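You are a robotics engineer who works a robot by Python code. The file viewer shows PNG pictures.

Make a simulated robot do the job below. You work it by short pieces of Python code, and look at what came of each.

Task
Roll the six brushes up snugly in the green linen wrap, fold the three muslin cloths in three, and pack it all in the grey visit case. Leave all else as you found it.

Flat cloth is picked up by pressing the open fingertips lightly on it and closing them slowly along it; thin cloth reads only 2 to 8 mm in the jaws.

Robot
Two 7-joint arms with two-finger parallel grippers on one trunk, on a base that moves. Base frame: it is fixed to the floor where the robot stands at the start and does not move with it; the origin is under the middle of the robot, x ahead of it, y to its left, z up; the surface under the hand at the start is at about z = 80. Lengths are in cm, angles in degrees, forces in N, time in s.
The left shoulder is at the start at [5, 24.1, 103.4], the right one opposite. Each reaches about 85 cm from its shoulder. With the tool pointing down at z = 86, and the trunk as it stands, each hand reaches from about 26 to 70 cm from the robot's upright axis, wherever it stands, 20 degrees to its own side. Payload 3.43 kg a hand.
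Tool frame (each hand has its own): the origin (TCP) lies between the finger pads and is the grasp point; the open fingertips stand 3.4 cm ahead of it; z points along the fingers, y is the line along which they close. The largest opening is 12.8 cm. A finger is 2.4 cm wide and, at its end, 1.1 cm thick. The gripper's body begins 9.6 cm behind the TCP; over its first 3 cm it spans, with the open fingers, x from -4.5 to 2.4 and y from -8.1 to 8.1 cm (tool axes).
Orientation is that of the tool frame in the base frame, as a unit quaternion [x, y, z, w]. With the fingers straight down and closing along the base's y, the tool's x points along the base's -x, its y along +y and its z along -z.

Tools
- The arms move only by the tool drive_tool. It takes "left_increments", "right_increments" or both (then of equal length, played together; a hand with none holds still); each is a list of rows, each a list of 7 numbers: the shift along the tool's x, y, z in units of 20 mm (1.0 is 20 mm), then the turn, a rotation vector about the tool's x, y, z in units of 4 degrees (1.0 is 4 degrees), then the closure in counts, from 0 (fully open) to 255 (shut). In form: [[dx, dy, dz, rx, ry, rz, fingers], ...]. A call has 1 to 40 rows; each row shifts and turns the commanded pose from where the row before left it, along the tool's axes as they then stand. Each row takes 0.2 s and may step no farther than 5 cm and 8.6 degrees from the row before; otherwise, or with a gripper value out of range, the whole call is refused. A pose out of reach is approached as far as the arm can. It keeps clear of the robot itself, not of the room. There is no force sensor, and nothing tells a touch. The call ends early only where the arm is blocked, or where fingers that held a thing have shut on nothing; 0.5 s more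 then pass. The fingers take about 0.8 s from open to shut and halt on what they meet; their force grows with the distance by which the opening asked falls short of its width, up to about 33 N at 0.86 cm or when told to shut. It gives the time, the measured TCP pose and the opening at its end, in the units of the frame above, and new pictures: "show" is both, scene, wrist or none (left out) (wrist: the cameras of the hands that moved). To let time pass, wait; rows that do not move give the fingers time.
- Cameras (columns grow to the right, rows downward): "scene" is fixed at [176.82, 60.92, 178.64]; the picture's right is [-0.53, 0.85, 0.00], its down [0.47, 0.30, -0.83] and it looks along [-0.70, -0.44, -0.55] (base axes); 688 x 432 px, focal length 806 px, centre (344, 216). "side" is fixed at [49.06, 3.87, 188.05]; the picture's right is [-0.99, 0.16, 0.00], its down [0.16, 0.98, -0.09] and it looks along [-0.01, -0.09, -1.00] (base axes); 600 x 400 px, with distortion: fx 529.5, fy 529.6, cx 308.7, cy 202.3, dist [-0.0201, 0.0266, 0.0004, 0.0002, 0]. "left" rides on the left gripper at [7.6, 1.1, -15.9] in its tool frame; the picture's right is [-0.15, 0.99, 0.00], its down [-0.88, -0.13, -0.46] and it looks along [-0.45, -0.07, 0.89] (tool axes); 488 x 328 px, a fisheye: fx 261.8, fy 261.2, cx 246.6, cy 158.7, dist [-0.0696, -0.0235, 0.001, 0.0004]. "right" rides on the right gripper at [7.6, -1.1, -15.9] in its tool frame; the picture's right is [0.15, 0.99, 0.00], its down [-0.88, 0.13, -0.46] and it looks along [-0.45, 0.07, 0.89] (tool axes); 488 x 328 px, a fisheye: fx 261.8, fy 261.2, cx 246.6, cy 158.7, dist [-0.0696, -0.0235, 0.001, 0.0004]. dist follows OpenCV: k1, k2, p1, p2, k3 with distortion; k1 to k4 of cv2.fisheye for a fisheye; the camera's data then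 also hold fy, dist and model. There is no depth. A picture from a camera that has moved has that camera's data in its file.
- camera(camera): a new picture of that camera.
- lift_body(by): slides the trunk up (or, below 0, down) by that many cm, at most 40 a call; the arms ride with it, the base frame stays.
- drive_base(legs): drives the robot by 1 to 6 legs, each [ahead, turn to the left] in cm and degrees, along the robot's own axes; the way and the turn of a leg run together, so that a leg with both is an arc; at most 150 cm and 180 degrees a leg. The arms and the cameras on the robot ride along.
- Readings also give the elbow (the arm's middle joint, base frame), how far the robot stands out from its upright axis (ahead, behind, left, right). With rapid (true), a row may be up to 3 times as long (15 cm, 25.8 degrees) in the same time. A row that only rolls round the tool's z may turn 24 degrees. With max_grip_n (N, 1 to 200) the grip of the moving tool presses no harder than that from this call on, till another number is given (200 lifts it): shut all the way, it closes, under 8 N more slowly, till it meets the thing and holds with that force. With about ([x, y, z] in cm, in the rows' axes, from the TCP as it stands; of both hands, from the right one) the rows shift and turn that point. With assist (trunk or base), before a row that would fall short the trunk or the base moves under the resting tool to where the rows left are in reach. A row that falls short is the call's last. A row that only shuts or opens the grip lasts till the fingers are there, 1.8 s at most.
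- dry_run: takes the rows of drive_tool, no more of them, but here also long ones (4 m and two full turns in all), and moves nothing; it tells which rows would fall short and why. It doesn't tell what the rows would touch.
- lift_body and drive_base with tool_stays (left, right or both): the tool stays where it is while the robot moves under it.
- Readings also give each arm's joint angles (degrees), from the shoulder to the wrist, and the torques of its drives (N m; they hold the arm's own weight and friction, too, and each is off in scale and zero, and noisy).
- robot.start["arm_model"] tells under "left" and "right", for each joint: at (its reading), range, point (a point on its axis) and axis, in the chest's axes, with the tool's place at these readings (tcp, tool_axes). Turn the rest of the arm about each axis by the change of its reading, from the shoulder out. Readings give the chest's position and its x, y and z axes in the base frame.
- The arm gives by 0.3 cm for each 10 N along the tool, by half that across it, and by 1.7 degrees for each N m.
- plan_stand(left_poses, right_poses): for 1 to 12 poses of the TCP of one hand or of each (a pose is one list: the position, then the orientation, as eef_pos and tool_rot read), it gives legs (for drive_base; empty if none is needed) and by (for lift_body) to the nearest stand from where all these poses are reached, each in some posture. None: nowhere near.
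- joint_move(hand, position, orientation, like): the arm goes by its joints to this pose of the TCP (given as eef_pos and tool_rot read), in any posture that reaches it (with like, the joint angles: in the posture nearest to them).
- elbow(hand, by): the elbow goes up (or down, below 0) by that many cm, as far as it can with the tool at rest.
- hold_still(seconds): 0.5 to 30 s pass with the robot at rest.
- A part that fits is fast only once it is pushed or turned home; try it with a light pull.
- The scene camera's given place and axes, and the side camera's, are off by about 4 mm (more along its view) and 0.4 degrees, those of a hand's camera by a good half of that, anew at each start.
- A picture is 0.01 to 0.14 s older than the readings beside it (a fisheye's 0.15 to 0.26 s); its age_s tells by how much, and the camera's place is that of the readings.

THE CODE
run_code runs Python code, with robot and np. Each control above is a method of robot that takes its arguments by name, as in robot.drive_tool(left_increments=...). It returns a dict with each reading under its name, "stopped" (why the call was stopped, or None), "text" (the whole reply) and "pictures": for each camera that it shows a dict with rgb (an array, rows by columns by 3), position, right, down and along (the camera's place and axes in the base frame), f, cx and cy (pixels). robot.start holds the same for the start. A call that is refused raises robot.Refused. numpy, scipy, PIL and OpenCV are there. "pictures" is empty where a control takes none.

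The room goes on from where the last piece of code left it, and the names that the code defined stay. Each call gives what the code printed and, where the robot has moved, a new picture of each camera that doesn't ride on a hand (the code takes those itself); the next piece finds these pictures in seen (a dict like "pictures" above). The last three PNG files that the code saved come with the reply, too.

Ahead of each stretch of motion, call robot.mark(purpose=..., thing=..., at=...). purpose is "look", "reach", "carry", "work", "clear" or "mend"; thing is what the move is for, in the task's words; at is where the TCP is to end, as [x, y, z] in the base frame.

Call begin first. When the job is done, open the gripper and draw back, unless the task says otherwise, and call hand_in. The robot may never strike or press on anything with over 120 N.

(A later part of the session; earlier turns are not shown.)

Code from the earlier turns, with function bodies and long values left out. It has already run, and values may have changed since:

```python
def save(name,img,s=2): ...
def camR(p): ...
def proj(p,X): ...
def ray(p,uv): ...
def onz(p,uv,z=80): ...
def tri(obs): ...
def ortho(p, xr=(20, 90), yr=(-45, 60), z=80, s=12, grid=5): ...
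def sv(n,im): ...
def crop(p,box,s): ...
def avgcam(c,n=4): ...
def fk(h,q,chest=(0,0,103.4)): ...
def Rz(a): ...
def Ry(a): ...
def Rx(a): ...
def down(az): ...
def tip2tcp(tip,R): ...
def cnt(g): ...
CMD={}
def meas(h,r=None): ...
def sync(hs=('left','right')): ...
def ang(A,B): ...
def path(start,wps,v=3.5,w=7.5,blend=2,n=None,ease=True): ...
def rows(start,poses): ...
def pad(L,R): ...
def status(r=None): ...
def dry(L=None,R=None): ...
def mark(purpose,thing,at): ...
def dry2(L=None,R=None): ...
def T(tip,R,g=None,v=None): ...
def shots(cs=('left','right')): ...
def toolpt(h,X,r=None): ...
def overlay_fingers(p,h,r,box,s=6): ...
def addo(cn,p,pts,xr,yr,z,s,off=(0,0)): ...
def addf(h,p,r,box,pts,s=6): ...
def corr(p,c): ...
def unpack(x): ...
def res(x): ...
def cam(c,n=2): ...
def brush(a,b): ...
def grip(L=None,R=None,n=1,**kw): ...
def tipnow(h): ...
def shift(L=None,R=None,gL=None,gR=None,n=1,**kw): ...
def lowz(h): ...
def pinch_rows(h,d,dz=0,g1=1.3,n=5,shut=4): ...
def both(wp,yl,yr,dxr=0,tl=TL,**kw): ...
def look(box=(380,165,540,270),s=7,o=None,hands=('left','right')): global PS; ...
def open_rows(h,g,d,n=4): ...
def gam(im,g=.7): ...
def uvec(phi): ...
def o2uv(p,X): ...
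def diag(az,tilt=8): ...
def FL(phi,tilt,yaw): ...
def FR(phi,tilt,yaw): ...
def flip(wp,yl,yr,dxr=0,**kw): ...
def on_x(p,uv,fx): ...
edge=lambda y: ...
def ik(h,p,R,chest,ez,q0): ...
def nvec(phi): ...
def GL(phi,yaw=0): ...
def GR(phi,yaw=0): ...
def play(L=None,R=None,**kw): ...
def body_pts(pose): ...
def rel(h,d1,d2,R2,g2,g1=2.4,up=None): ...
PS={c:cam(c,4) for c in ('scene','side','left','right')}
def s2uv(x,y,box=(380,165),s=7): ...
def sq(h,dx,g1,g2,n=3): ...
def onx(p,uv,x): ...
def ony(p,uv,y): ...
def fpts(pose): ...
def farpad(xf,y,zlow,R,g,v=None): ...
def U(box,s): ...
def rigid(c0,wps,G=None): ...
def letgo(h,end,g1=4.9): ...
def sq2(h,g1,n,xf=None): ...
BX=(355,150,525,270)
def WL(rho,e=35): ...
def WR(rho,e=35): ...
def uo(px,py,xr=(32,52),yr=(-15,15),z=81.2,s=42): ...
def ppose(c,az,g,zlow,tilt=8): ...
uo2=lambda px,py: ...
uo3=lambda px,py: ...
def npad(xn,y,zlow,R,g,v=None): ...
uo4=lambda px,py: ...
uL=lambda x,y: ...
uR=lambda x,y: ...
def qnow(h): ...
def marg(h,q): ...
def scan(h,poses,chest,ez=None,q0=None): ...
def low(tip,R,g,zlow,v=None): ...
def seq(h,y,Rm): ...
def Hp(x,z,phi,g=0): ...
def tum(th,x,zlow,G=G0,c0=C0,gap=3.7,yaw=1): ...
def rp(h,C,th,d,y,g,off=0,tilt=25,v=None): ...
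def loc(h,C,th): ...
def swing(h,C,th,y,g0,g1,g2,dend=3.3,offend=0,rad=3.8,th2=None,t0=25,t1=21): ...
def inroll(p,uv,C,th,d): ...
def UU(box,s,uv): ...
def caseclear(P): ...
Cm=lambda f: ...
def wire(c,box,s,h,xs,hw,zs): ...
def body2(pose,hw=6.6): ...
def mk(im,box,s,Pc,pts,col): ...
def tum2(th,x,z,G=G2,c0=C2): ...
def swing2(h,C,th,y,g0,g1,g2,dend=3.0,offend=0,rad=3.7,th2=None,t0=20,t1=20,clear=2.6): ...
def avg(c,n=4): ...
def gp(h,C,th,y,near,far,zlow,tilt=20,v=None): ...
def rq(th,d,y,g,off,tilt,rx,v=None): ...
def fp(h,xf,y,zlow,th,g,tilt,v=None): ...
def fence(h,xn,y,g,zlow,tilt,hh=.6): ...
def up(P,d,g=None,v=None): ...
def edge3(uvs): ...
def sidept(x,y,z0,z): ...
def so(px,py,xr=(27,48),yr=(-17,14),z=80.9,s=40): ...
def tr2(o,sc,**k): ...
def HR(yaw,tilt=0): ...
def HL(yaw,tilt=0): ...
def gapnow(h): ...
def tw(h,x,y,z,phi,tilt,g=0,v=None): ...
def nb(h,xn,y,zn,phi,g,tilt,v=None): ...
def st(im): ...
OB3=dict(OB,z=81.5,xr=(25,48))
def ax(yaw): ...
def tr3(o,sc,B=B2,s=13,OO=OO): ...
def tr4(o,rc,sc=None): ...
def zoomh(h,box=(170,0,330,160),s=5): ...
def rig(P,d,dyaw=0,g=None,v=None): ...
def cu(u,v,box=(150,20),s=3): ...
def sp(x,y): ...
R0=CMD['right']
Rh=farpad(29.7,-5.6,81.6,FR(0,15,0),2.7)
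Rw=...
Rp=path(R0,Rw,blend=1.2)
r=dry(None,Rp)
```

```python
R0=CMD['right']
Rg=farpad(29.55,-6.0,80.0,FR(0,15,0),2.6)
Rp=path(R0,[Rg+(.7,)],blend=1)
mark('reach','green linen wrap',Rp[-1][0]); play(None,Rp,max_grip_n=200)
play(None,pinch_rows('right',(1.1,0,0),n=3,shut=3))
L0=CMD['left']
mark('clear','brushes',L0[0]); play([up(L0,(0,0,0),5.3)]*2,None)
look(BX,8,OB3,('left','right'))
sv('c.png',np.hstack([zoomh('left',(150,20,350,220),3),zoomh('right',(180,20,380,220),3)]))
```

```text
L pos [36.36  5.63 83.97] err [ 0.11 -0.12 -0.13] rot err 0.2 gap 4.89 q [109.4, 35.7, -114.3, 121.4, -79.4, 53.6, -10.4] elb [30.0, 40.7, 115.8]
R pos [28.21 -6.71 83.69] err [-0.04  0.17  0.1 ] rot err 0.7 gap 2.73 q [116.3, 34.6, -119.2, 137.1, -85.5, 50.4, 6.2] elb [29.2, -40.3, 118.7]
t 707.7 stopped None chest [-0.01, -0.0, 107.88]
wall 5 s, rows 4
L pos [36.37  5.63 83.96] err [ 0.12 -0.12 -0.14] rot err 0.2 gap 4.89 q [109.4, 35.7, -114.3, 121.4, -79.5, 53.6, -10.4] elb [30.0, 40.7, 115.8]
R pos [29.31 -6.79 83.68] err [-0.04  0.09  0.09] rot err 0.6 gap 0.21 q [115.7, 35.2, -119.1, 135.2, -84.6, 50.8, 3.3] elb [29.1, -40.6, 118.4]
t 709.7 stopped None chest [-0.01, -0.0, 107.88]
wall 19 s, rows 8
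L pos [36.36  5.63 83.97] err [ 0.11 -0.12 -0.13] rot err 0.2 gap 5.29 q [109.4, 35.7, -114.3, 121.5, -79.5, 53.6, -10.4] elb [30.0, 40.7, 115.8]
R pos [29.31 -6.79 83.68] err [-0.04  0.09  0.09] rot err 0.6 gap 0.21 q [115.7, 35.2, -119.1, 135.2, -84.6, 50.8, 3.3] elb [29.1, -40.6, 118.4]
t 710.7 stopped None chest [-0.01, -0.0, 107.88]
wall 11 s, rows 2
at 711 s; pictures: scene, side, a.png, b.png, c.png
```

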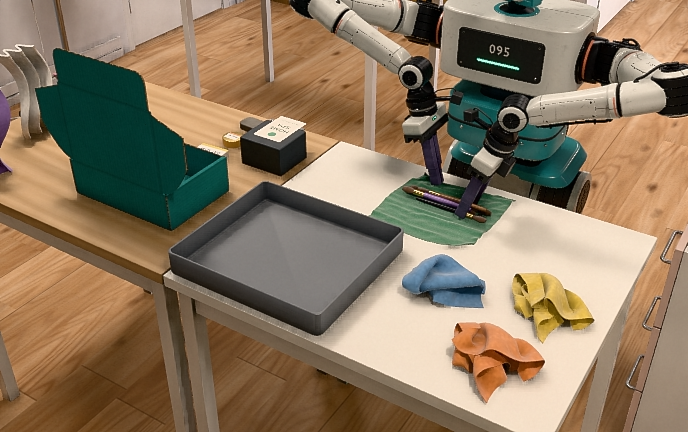

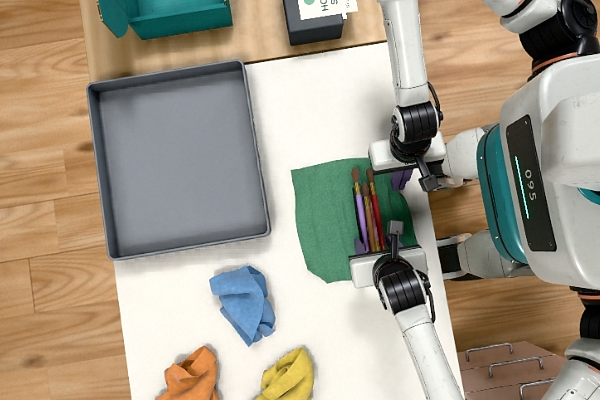

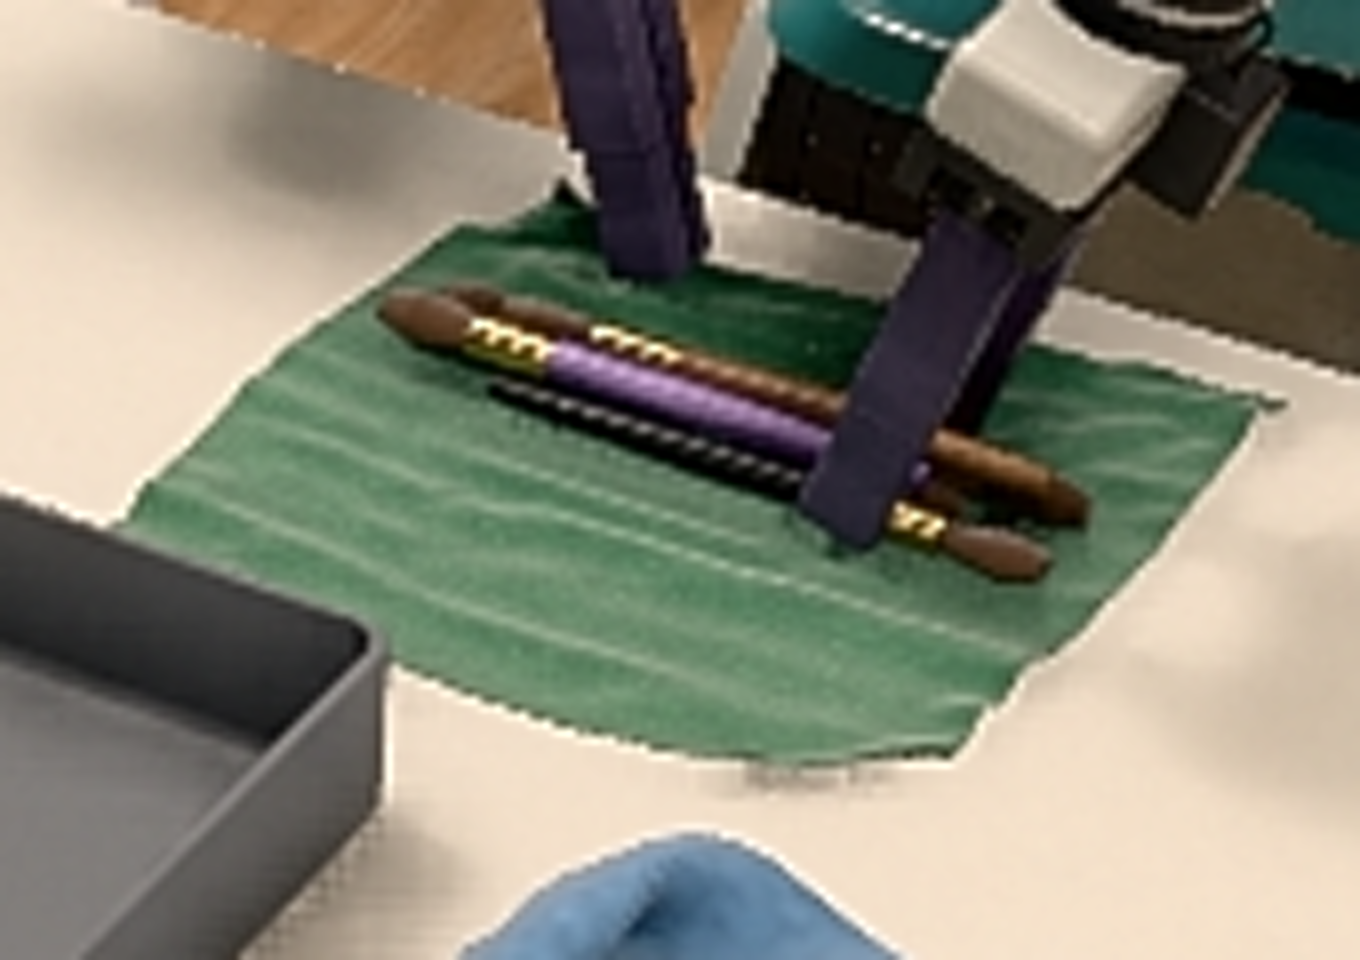

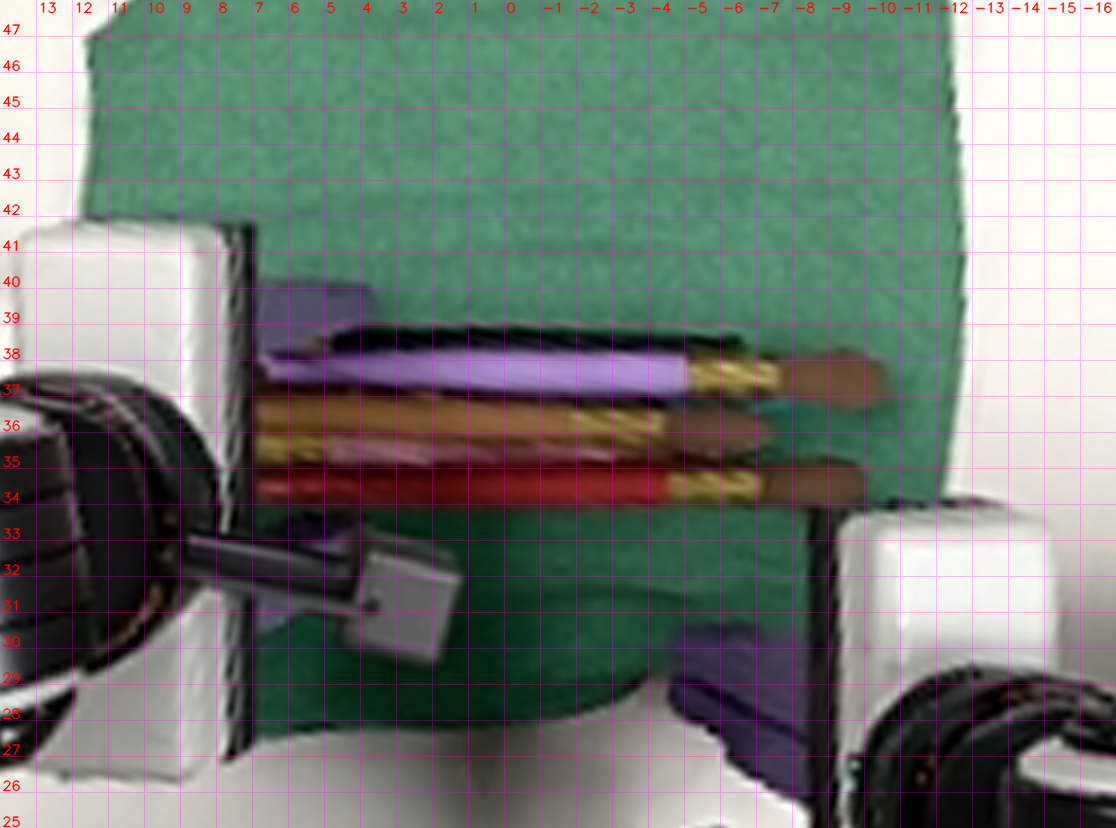

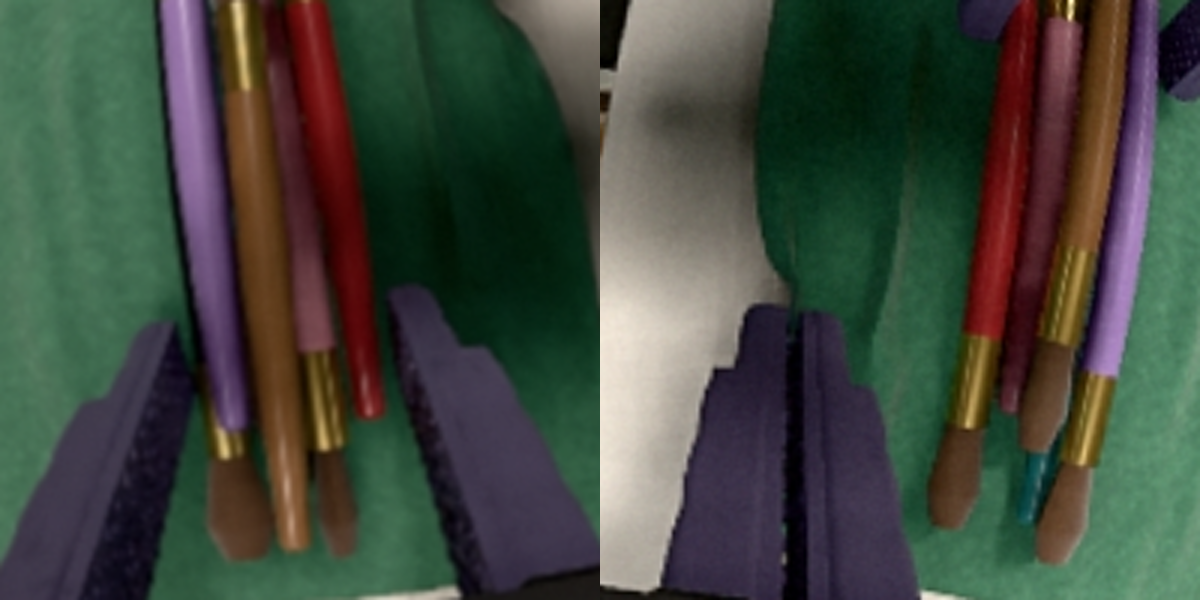

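```python
L0=CMD['left']
play([up(L0,(0,0,0),5.65),up(L0,(0,0,0),6.0),up(L0,(0,0,0),6.0)],None)
old=PS
look(BX,8,OB3,('left','right'))
sv('c.png',np.hstack([np.asarray(crop(p,(190,20,320,220),4.5)) for p in (old['left'],PS['left'])]))
```

```text
L pos [36.35  5.64 83.97] err [ 0.1  -0.11 -0.13] rot err 0.2 gap 6.01 q [109.5, 35.7, -114.3, 121.5, -79.5, 53.6, -10.3] elb [30.0, 40.7, 115.8]
R pos [29.31 -6.79 83.68] err [-0.04  0.09  0.09] rot err 0.6 gap 0.21 q [115.7, 35.2, -119.1, 135.2, -84.6, 50.8, 3.3] elb [29.1, -40.6, 118.4]
t 711.7 stopped None chest [-0.01, -0.0, 107.88]
wall 10 s, rows 3
at 712 s; pictures: scene, side, a.png, b.png, c.png
```

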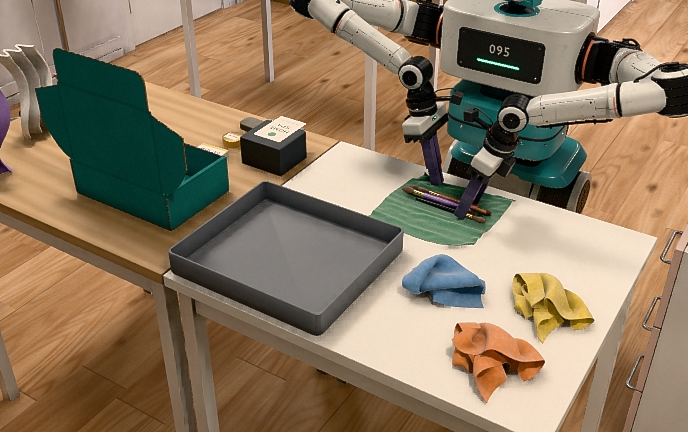

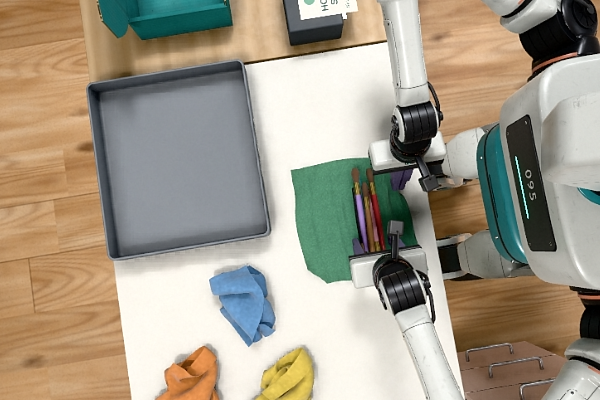

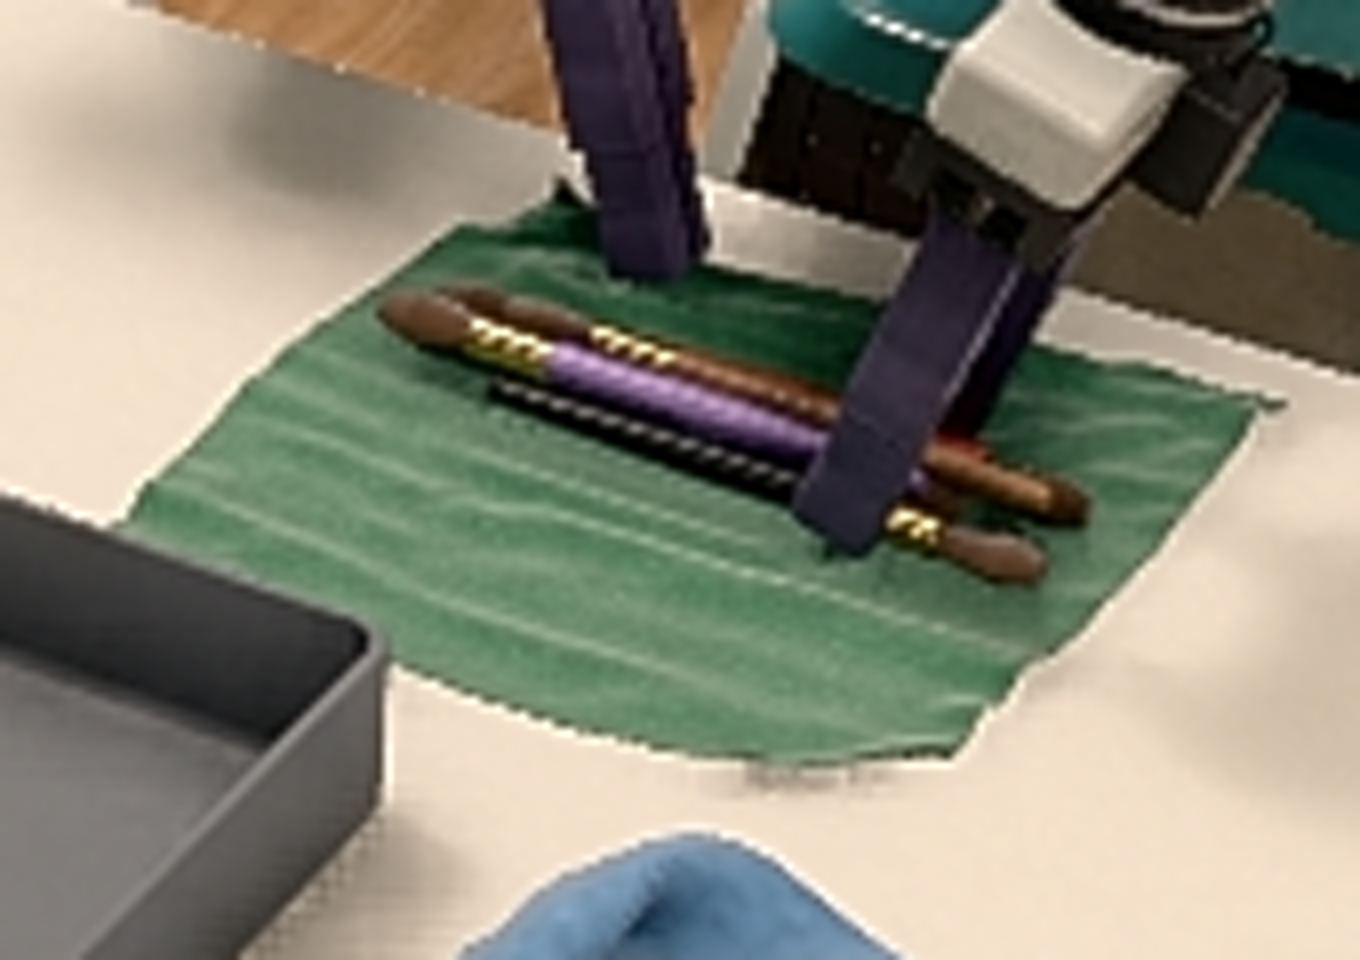

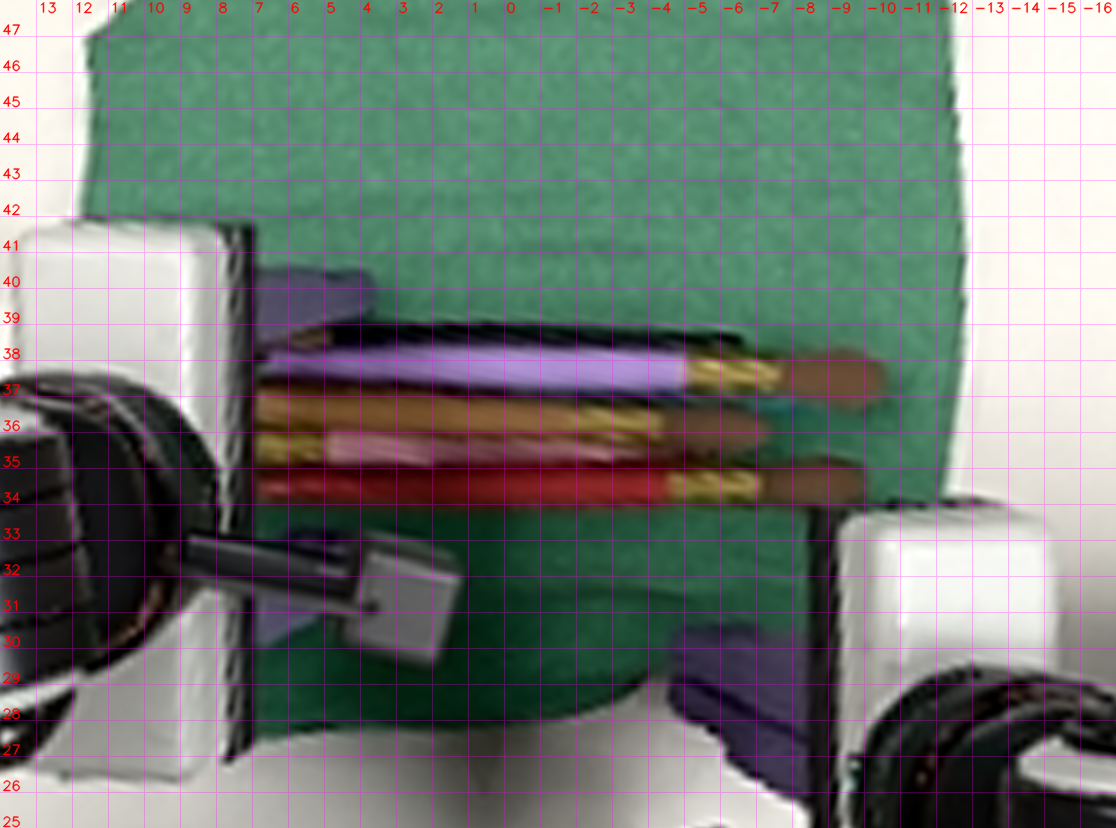

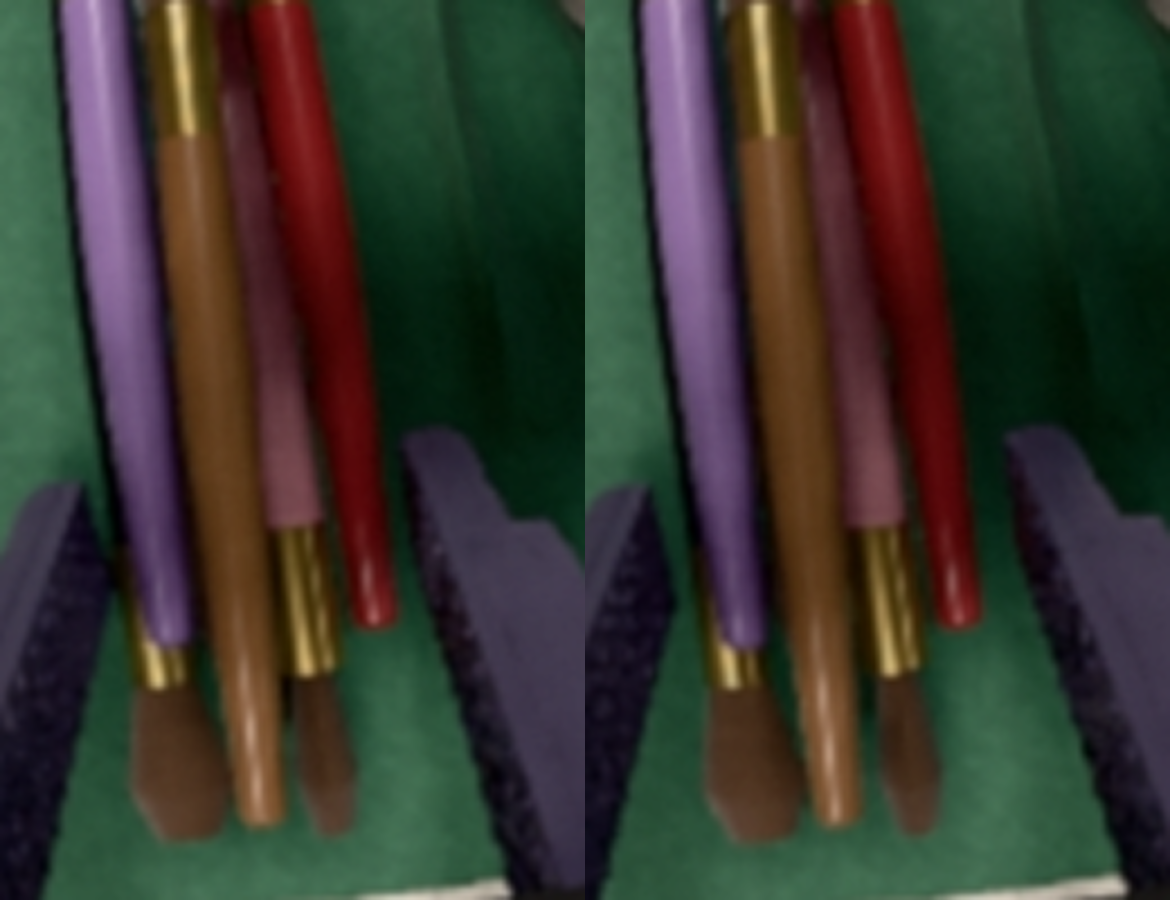

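```python
old=PS
robot.hold_still(seconds=2.0)
look(BX,8,OB3,('left','right'))
sv('c.png',np.hstack([np.asarray(crop(p,(190,20,320,220),4.5)) for p in (old['left'],PS['left'])]))
def shift(pa,pb,box):
    import cv2
    x0,y0,x1,y1=box
    A=pa['rgb'][y0:y1,x0:x1].astype(np.float32).mean(2); B=pb['rgb'][y0:y1,x0:x1].astype(np.float32).mean(2)
    return np.round(cv2.phaseCorrelate(A,B,cv2.createHanningWindow((x1-x0,y1-y0),cv2.CV_32F))[0],2)
print(shift(old['left'],PS['left'],(212,150,240,210)),shift(old['left'],PS['left'],(250,120,290,175)))
```

```text
[-2.74  0.94] [-0.12  0.13]
at 714 s; pictures: scene, side, a.png, b.png, c.png
```

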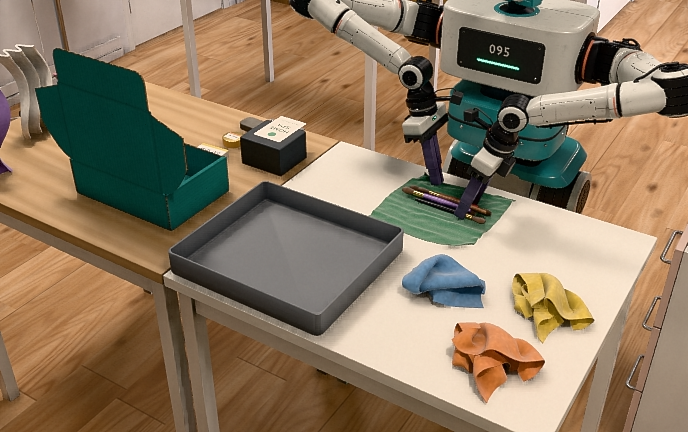

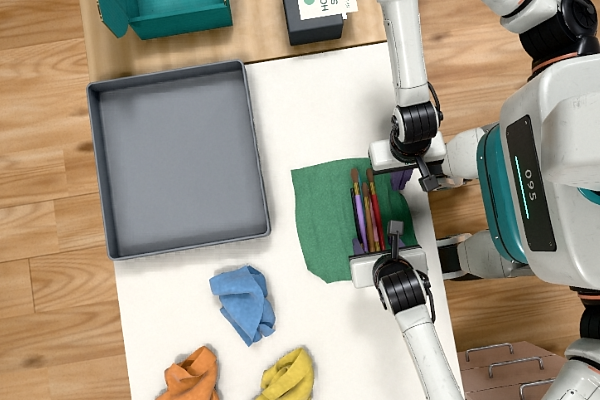

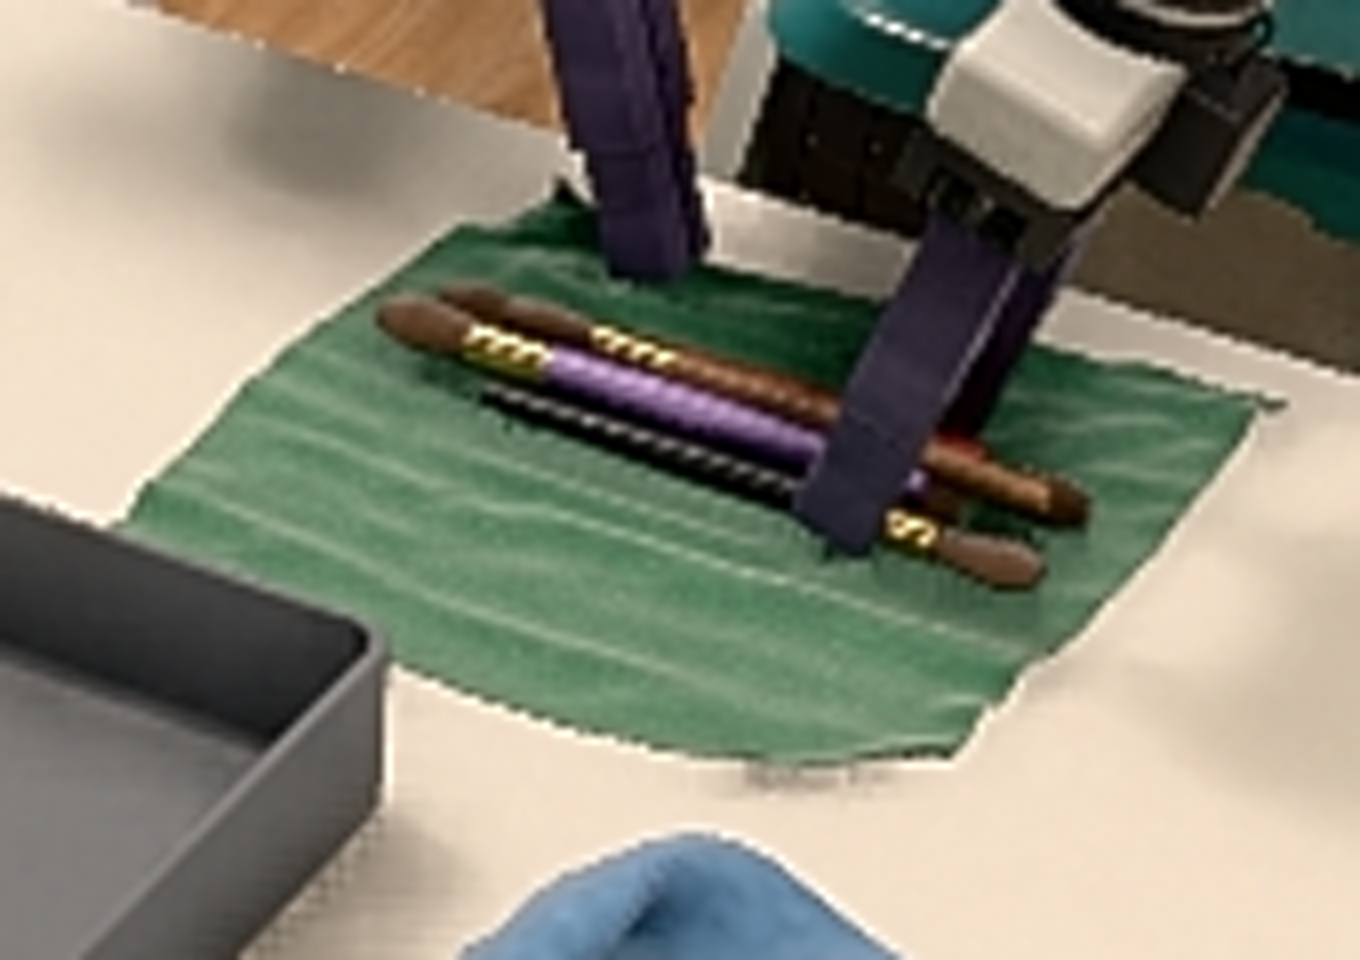

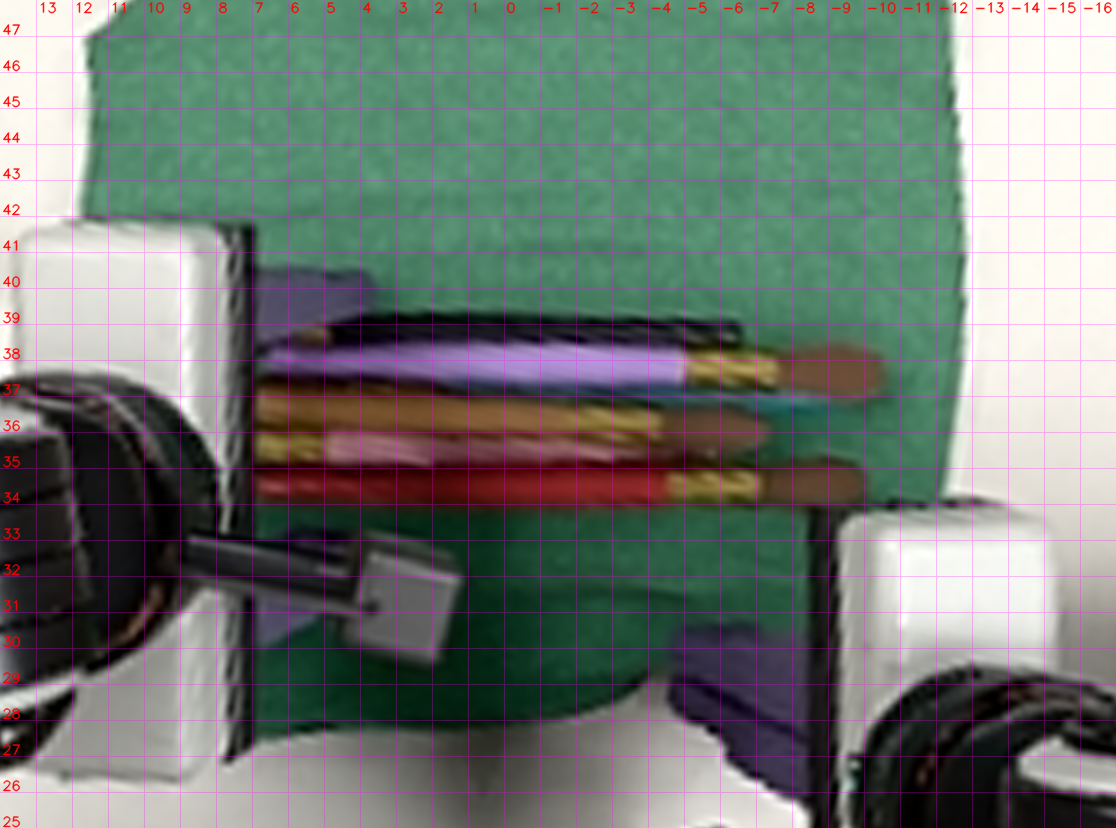

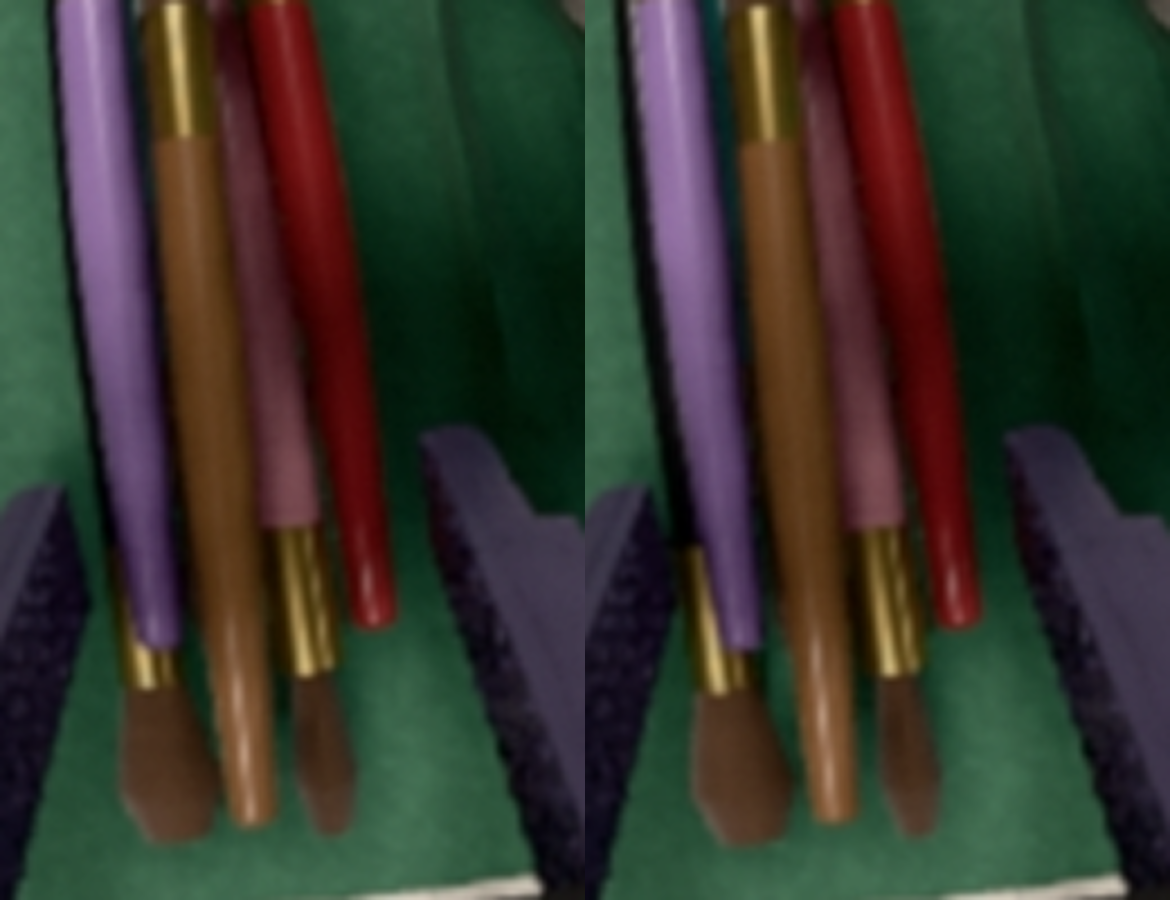

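```python
L0=CMD['left']
Lp=[up(L0,(0,0,0),5.6),up(L0,(0,0,0),5.25),up(L0,(0,0,0),4.9),up(L0,(0,0,0),4.55),up(L0,(0,0,0),4.55)]
Lp+=path(Lp[-1],[up(Lp[-1],(5.7,0,.03),v=.7)],blend=2)
r=dry(Lp,None); print(r['text'][:100])
mark('carry','brushes',Lp[-1][0]); play(Lp,None)
OB4=dict(xr=(26,54),yr=(-17,14),z=81.0,s=34,grid=1)
look(BX,8,OB4,('left','right'))
sv('c.png',np.asarray(crop(PS['left'],(100,0,360,230),4)))
```

```text
16 rows; every row is in reach
every row is in reach
L pos [42.02  5.59 83.96] err [ 0.07 -0.16 -0.17] rot err 0.1 gap 4.89 q [106.0, 33.4, -111.9, 108.9, -74.6, 56.8, -21.2] elb [31.1, 39.6, 114.6]
R pos [29.31 -6.79 83.68] err [-0.04  0.09  0.09] rot err 0.6 gap 0.21 q [115.7, 35.2, -119.1, 135.2, -84.6, 50.8, 3.3] elb [29.1, -40.6, 118.4]
t 717.7 stopped None chest [-0.01, 0.01, 107.88]
wall 42 s, rows 16
at 718 s; pictures: scene, side, a.png, b.png, c.png
```

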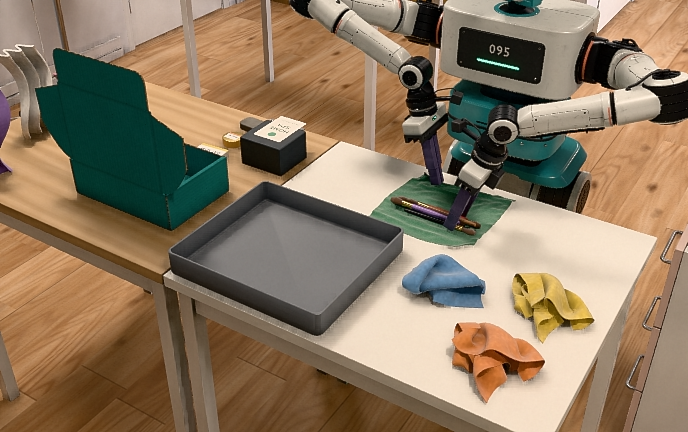

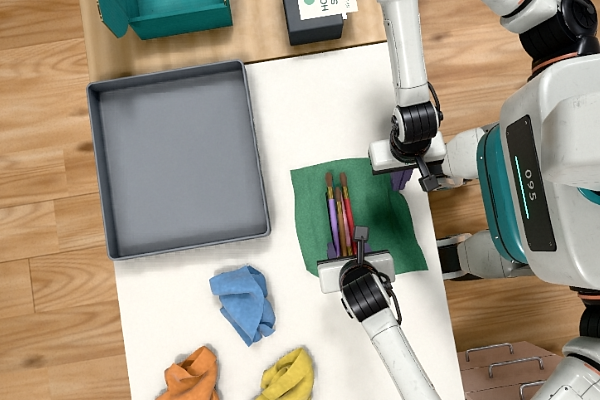

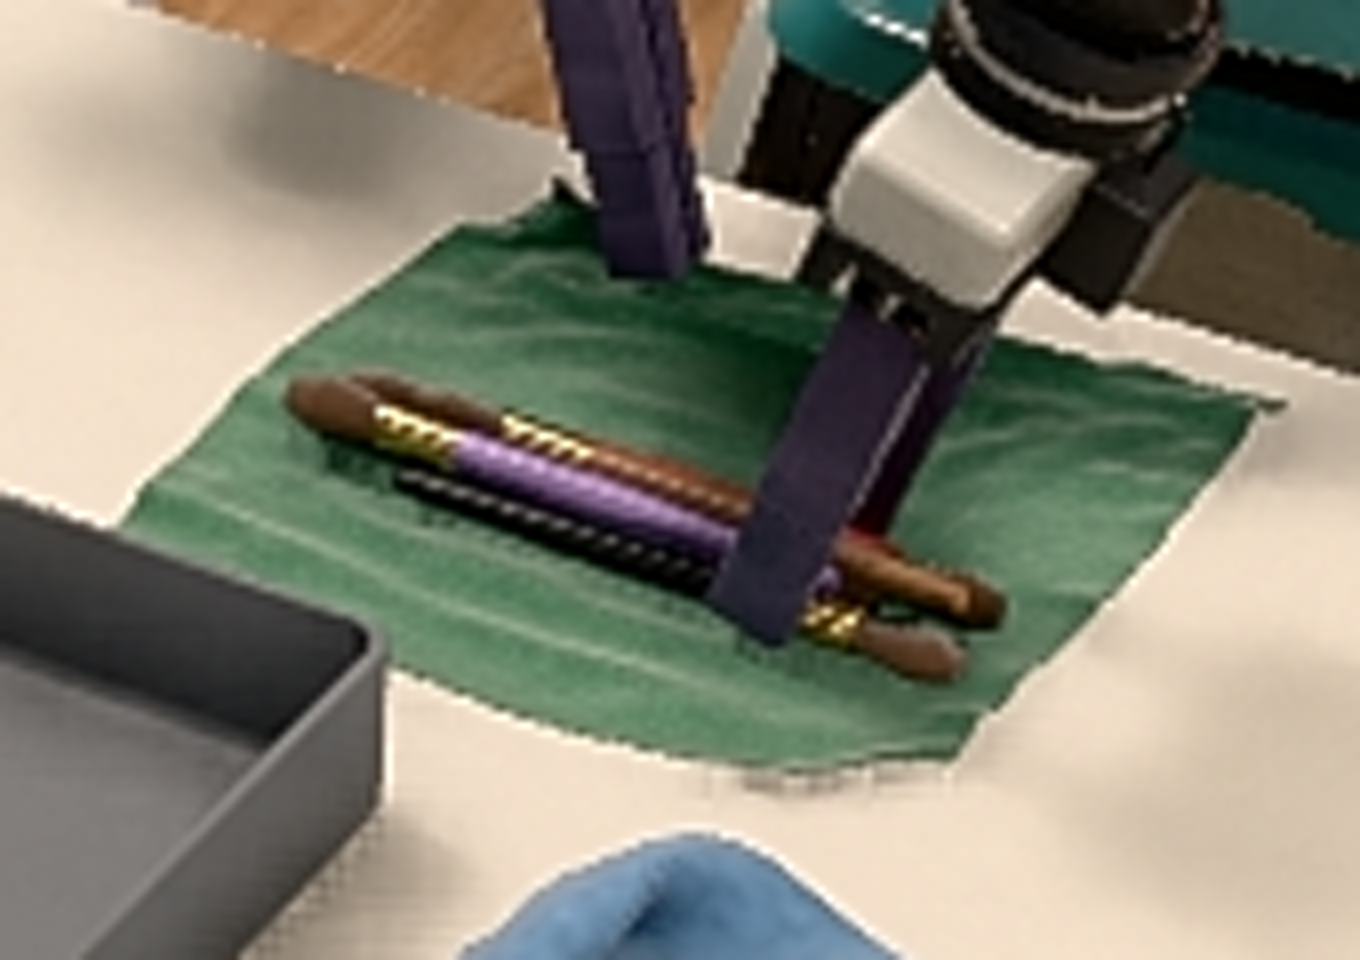

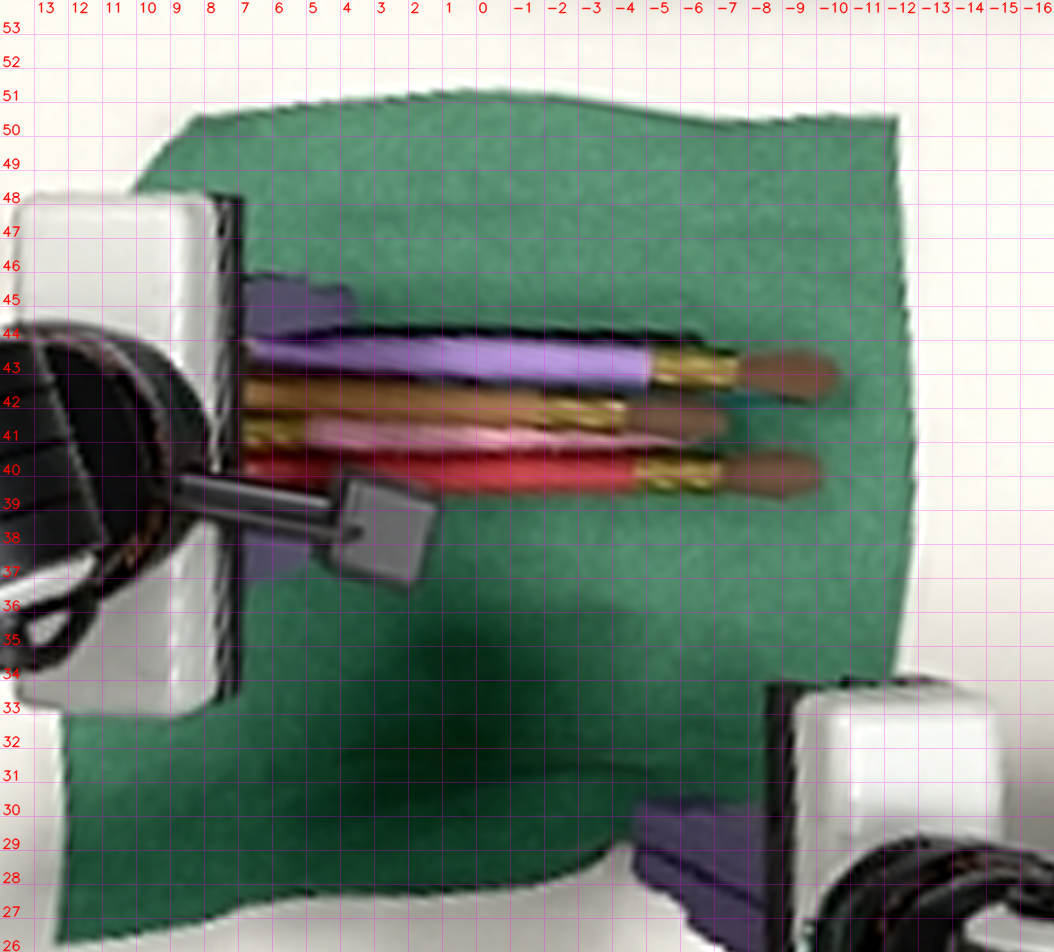

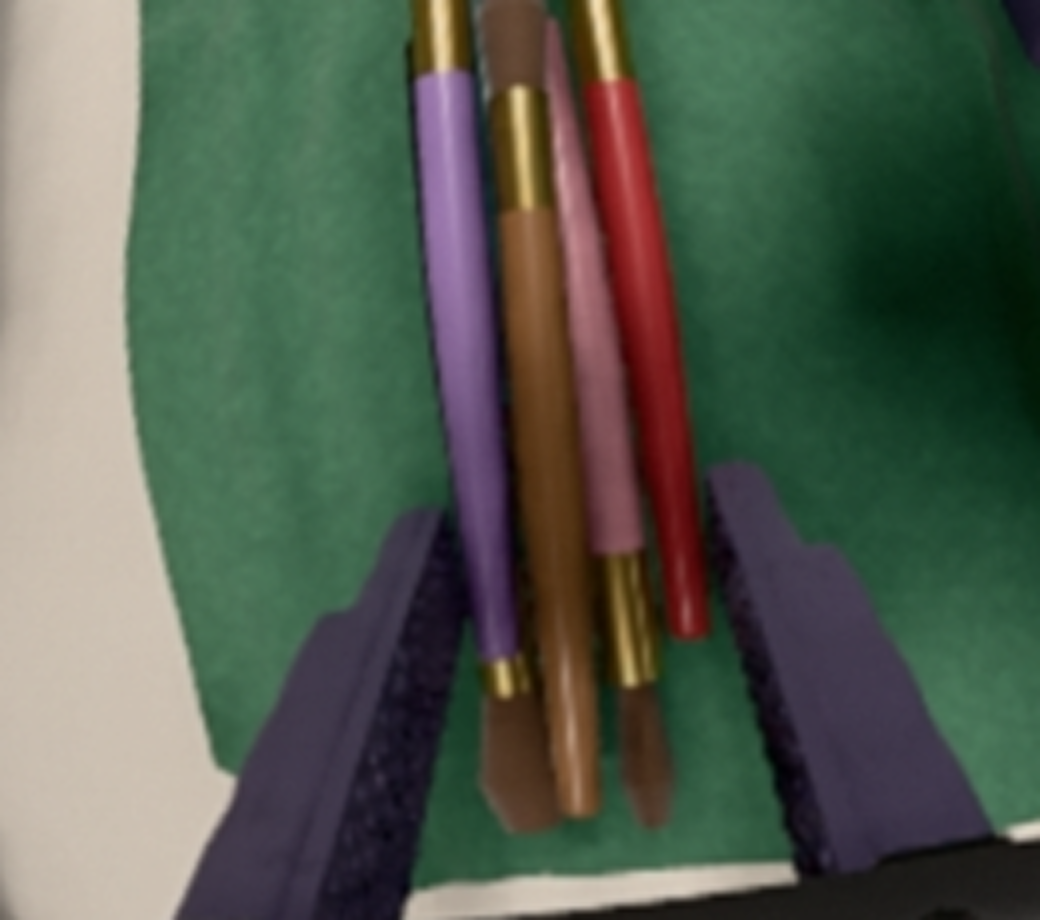

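```python
L0=CMD['left'];R0=CMD['right']
Rg=npad(49.25,-5.8,80.0,FR(0,18,0),2.5)
Rp=[up(R0,(-.55,0,.15),1.4),up(R0,(-.9,0,.5),2.1)]
Rp+=path(Rp[-1],[low((28.6,-6.1),FR(0,15,0),2.5,83.0,v=1.5),low((34,-6.2),FR(0,17,0),2.5,85.5),low((47,-6.0),FR(0,18,0),2.5,85.5),up(Rg,(0,0,2.4)),up(Rg,(0,0,.9),v=1.0)],blend=1.5)
Lp=[L0]*(len(Rp)-3)+[up(L0,(-.2,0,0)),up(L0,(-.4,0,0)),up(L0,(-.4,0,0))]
r=dry(Lp,Rp); print(r['text'][:100],caseclear(Rp))
mark('reach','green linen wrap',Rp[-1][0]); play(Lp,Rp)
look(BX,8,OB4,('left','right'))
sv('c.png',np.asarray(crop(PS['right'],(100,0,360,230),4)))
```

```text
14 rows; every row is in reach
every row is in reach 3.55
L pos [41.67  5.61 83.96] err [ 0.12 -0.14 -0.17] rot err 0.3 gap 4.89 q [106.2, 33.6, -112.1, 109.8, -75.1, 56.6, -20.3] elb [31.0, 39.7, 114.7]
R pos [50.43 -6.71 84.17] err [-0.07  0.14 -0.33] rot err 0.6 gap 2.5 q [104.1, 27.6, -112.8, 87.6, -64.4, 60.7, -39.1] elb [32.7, -36.9, 114.1]
t 720.9 stopped None chest [-0.0, -0.0, 107.89]
wall 28 s, rows 14
at 721 s; pictures: scene, side, a.png, b.png, c.png
```

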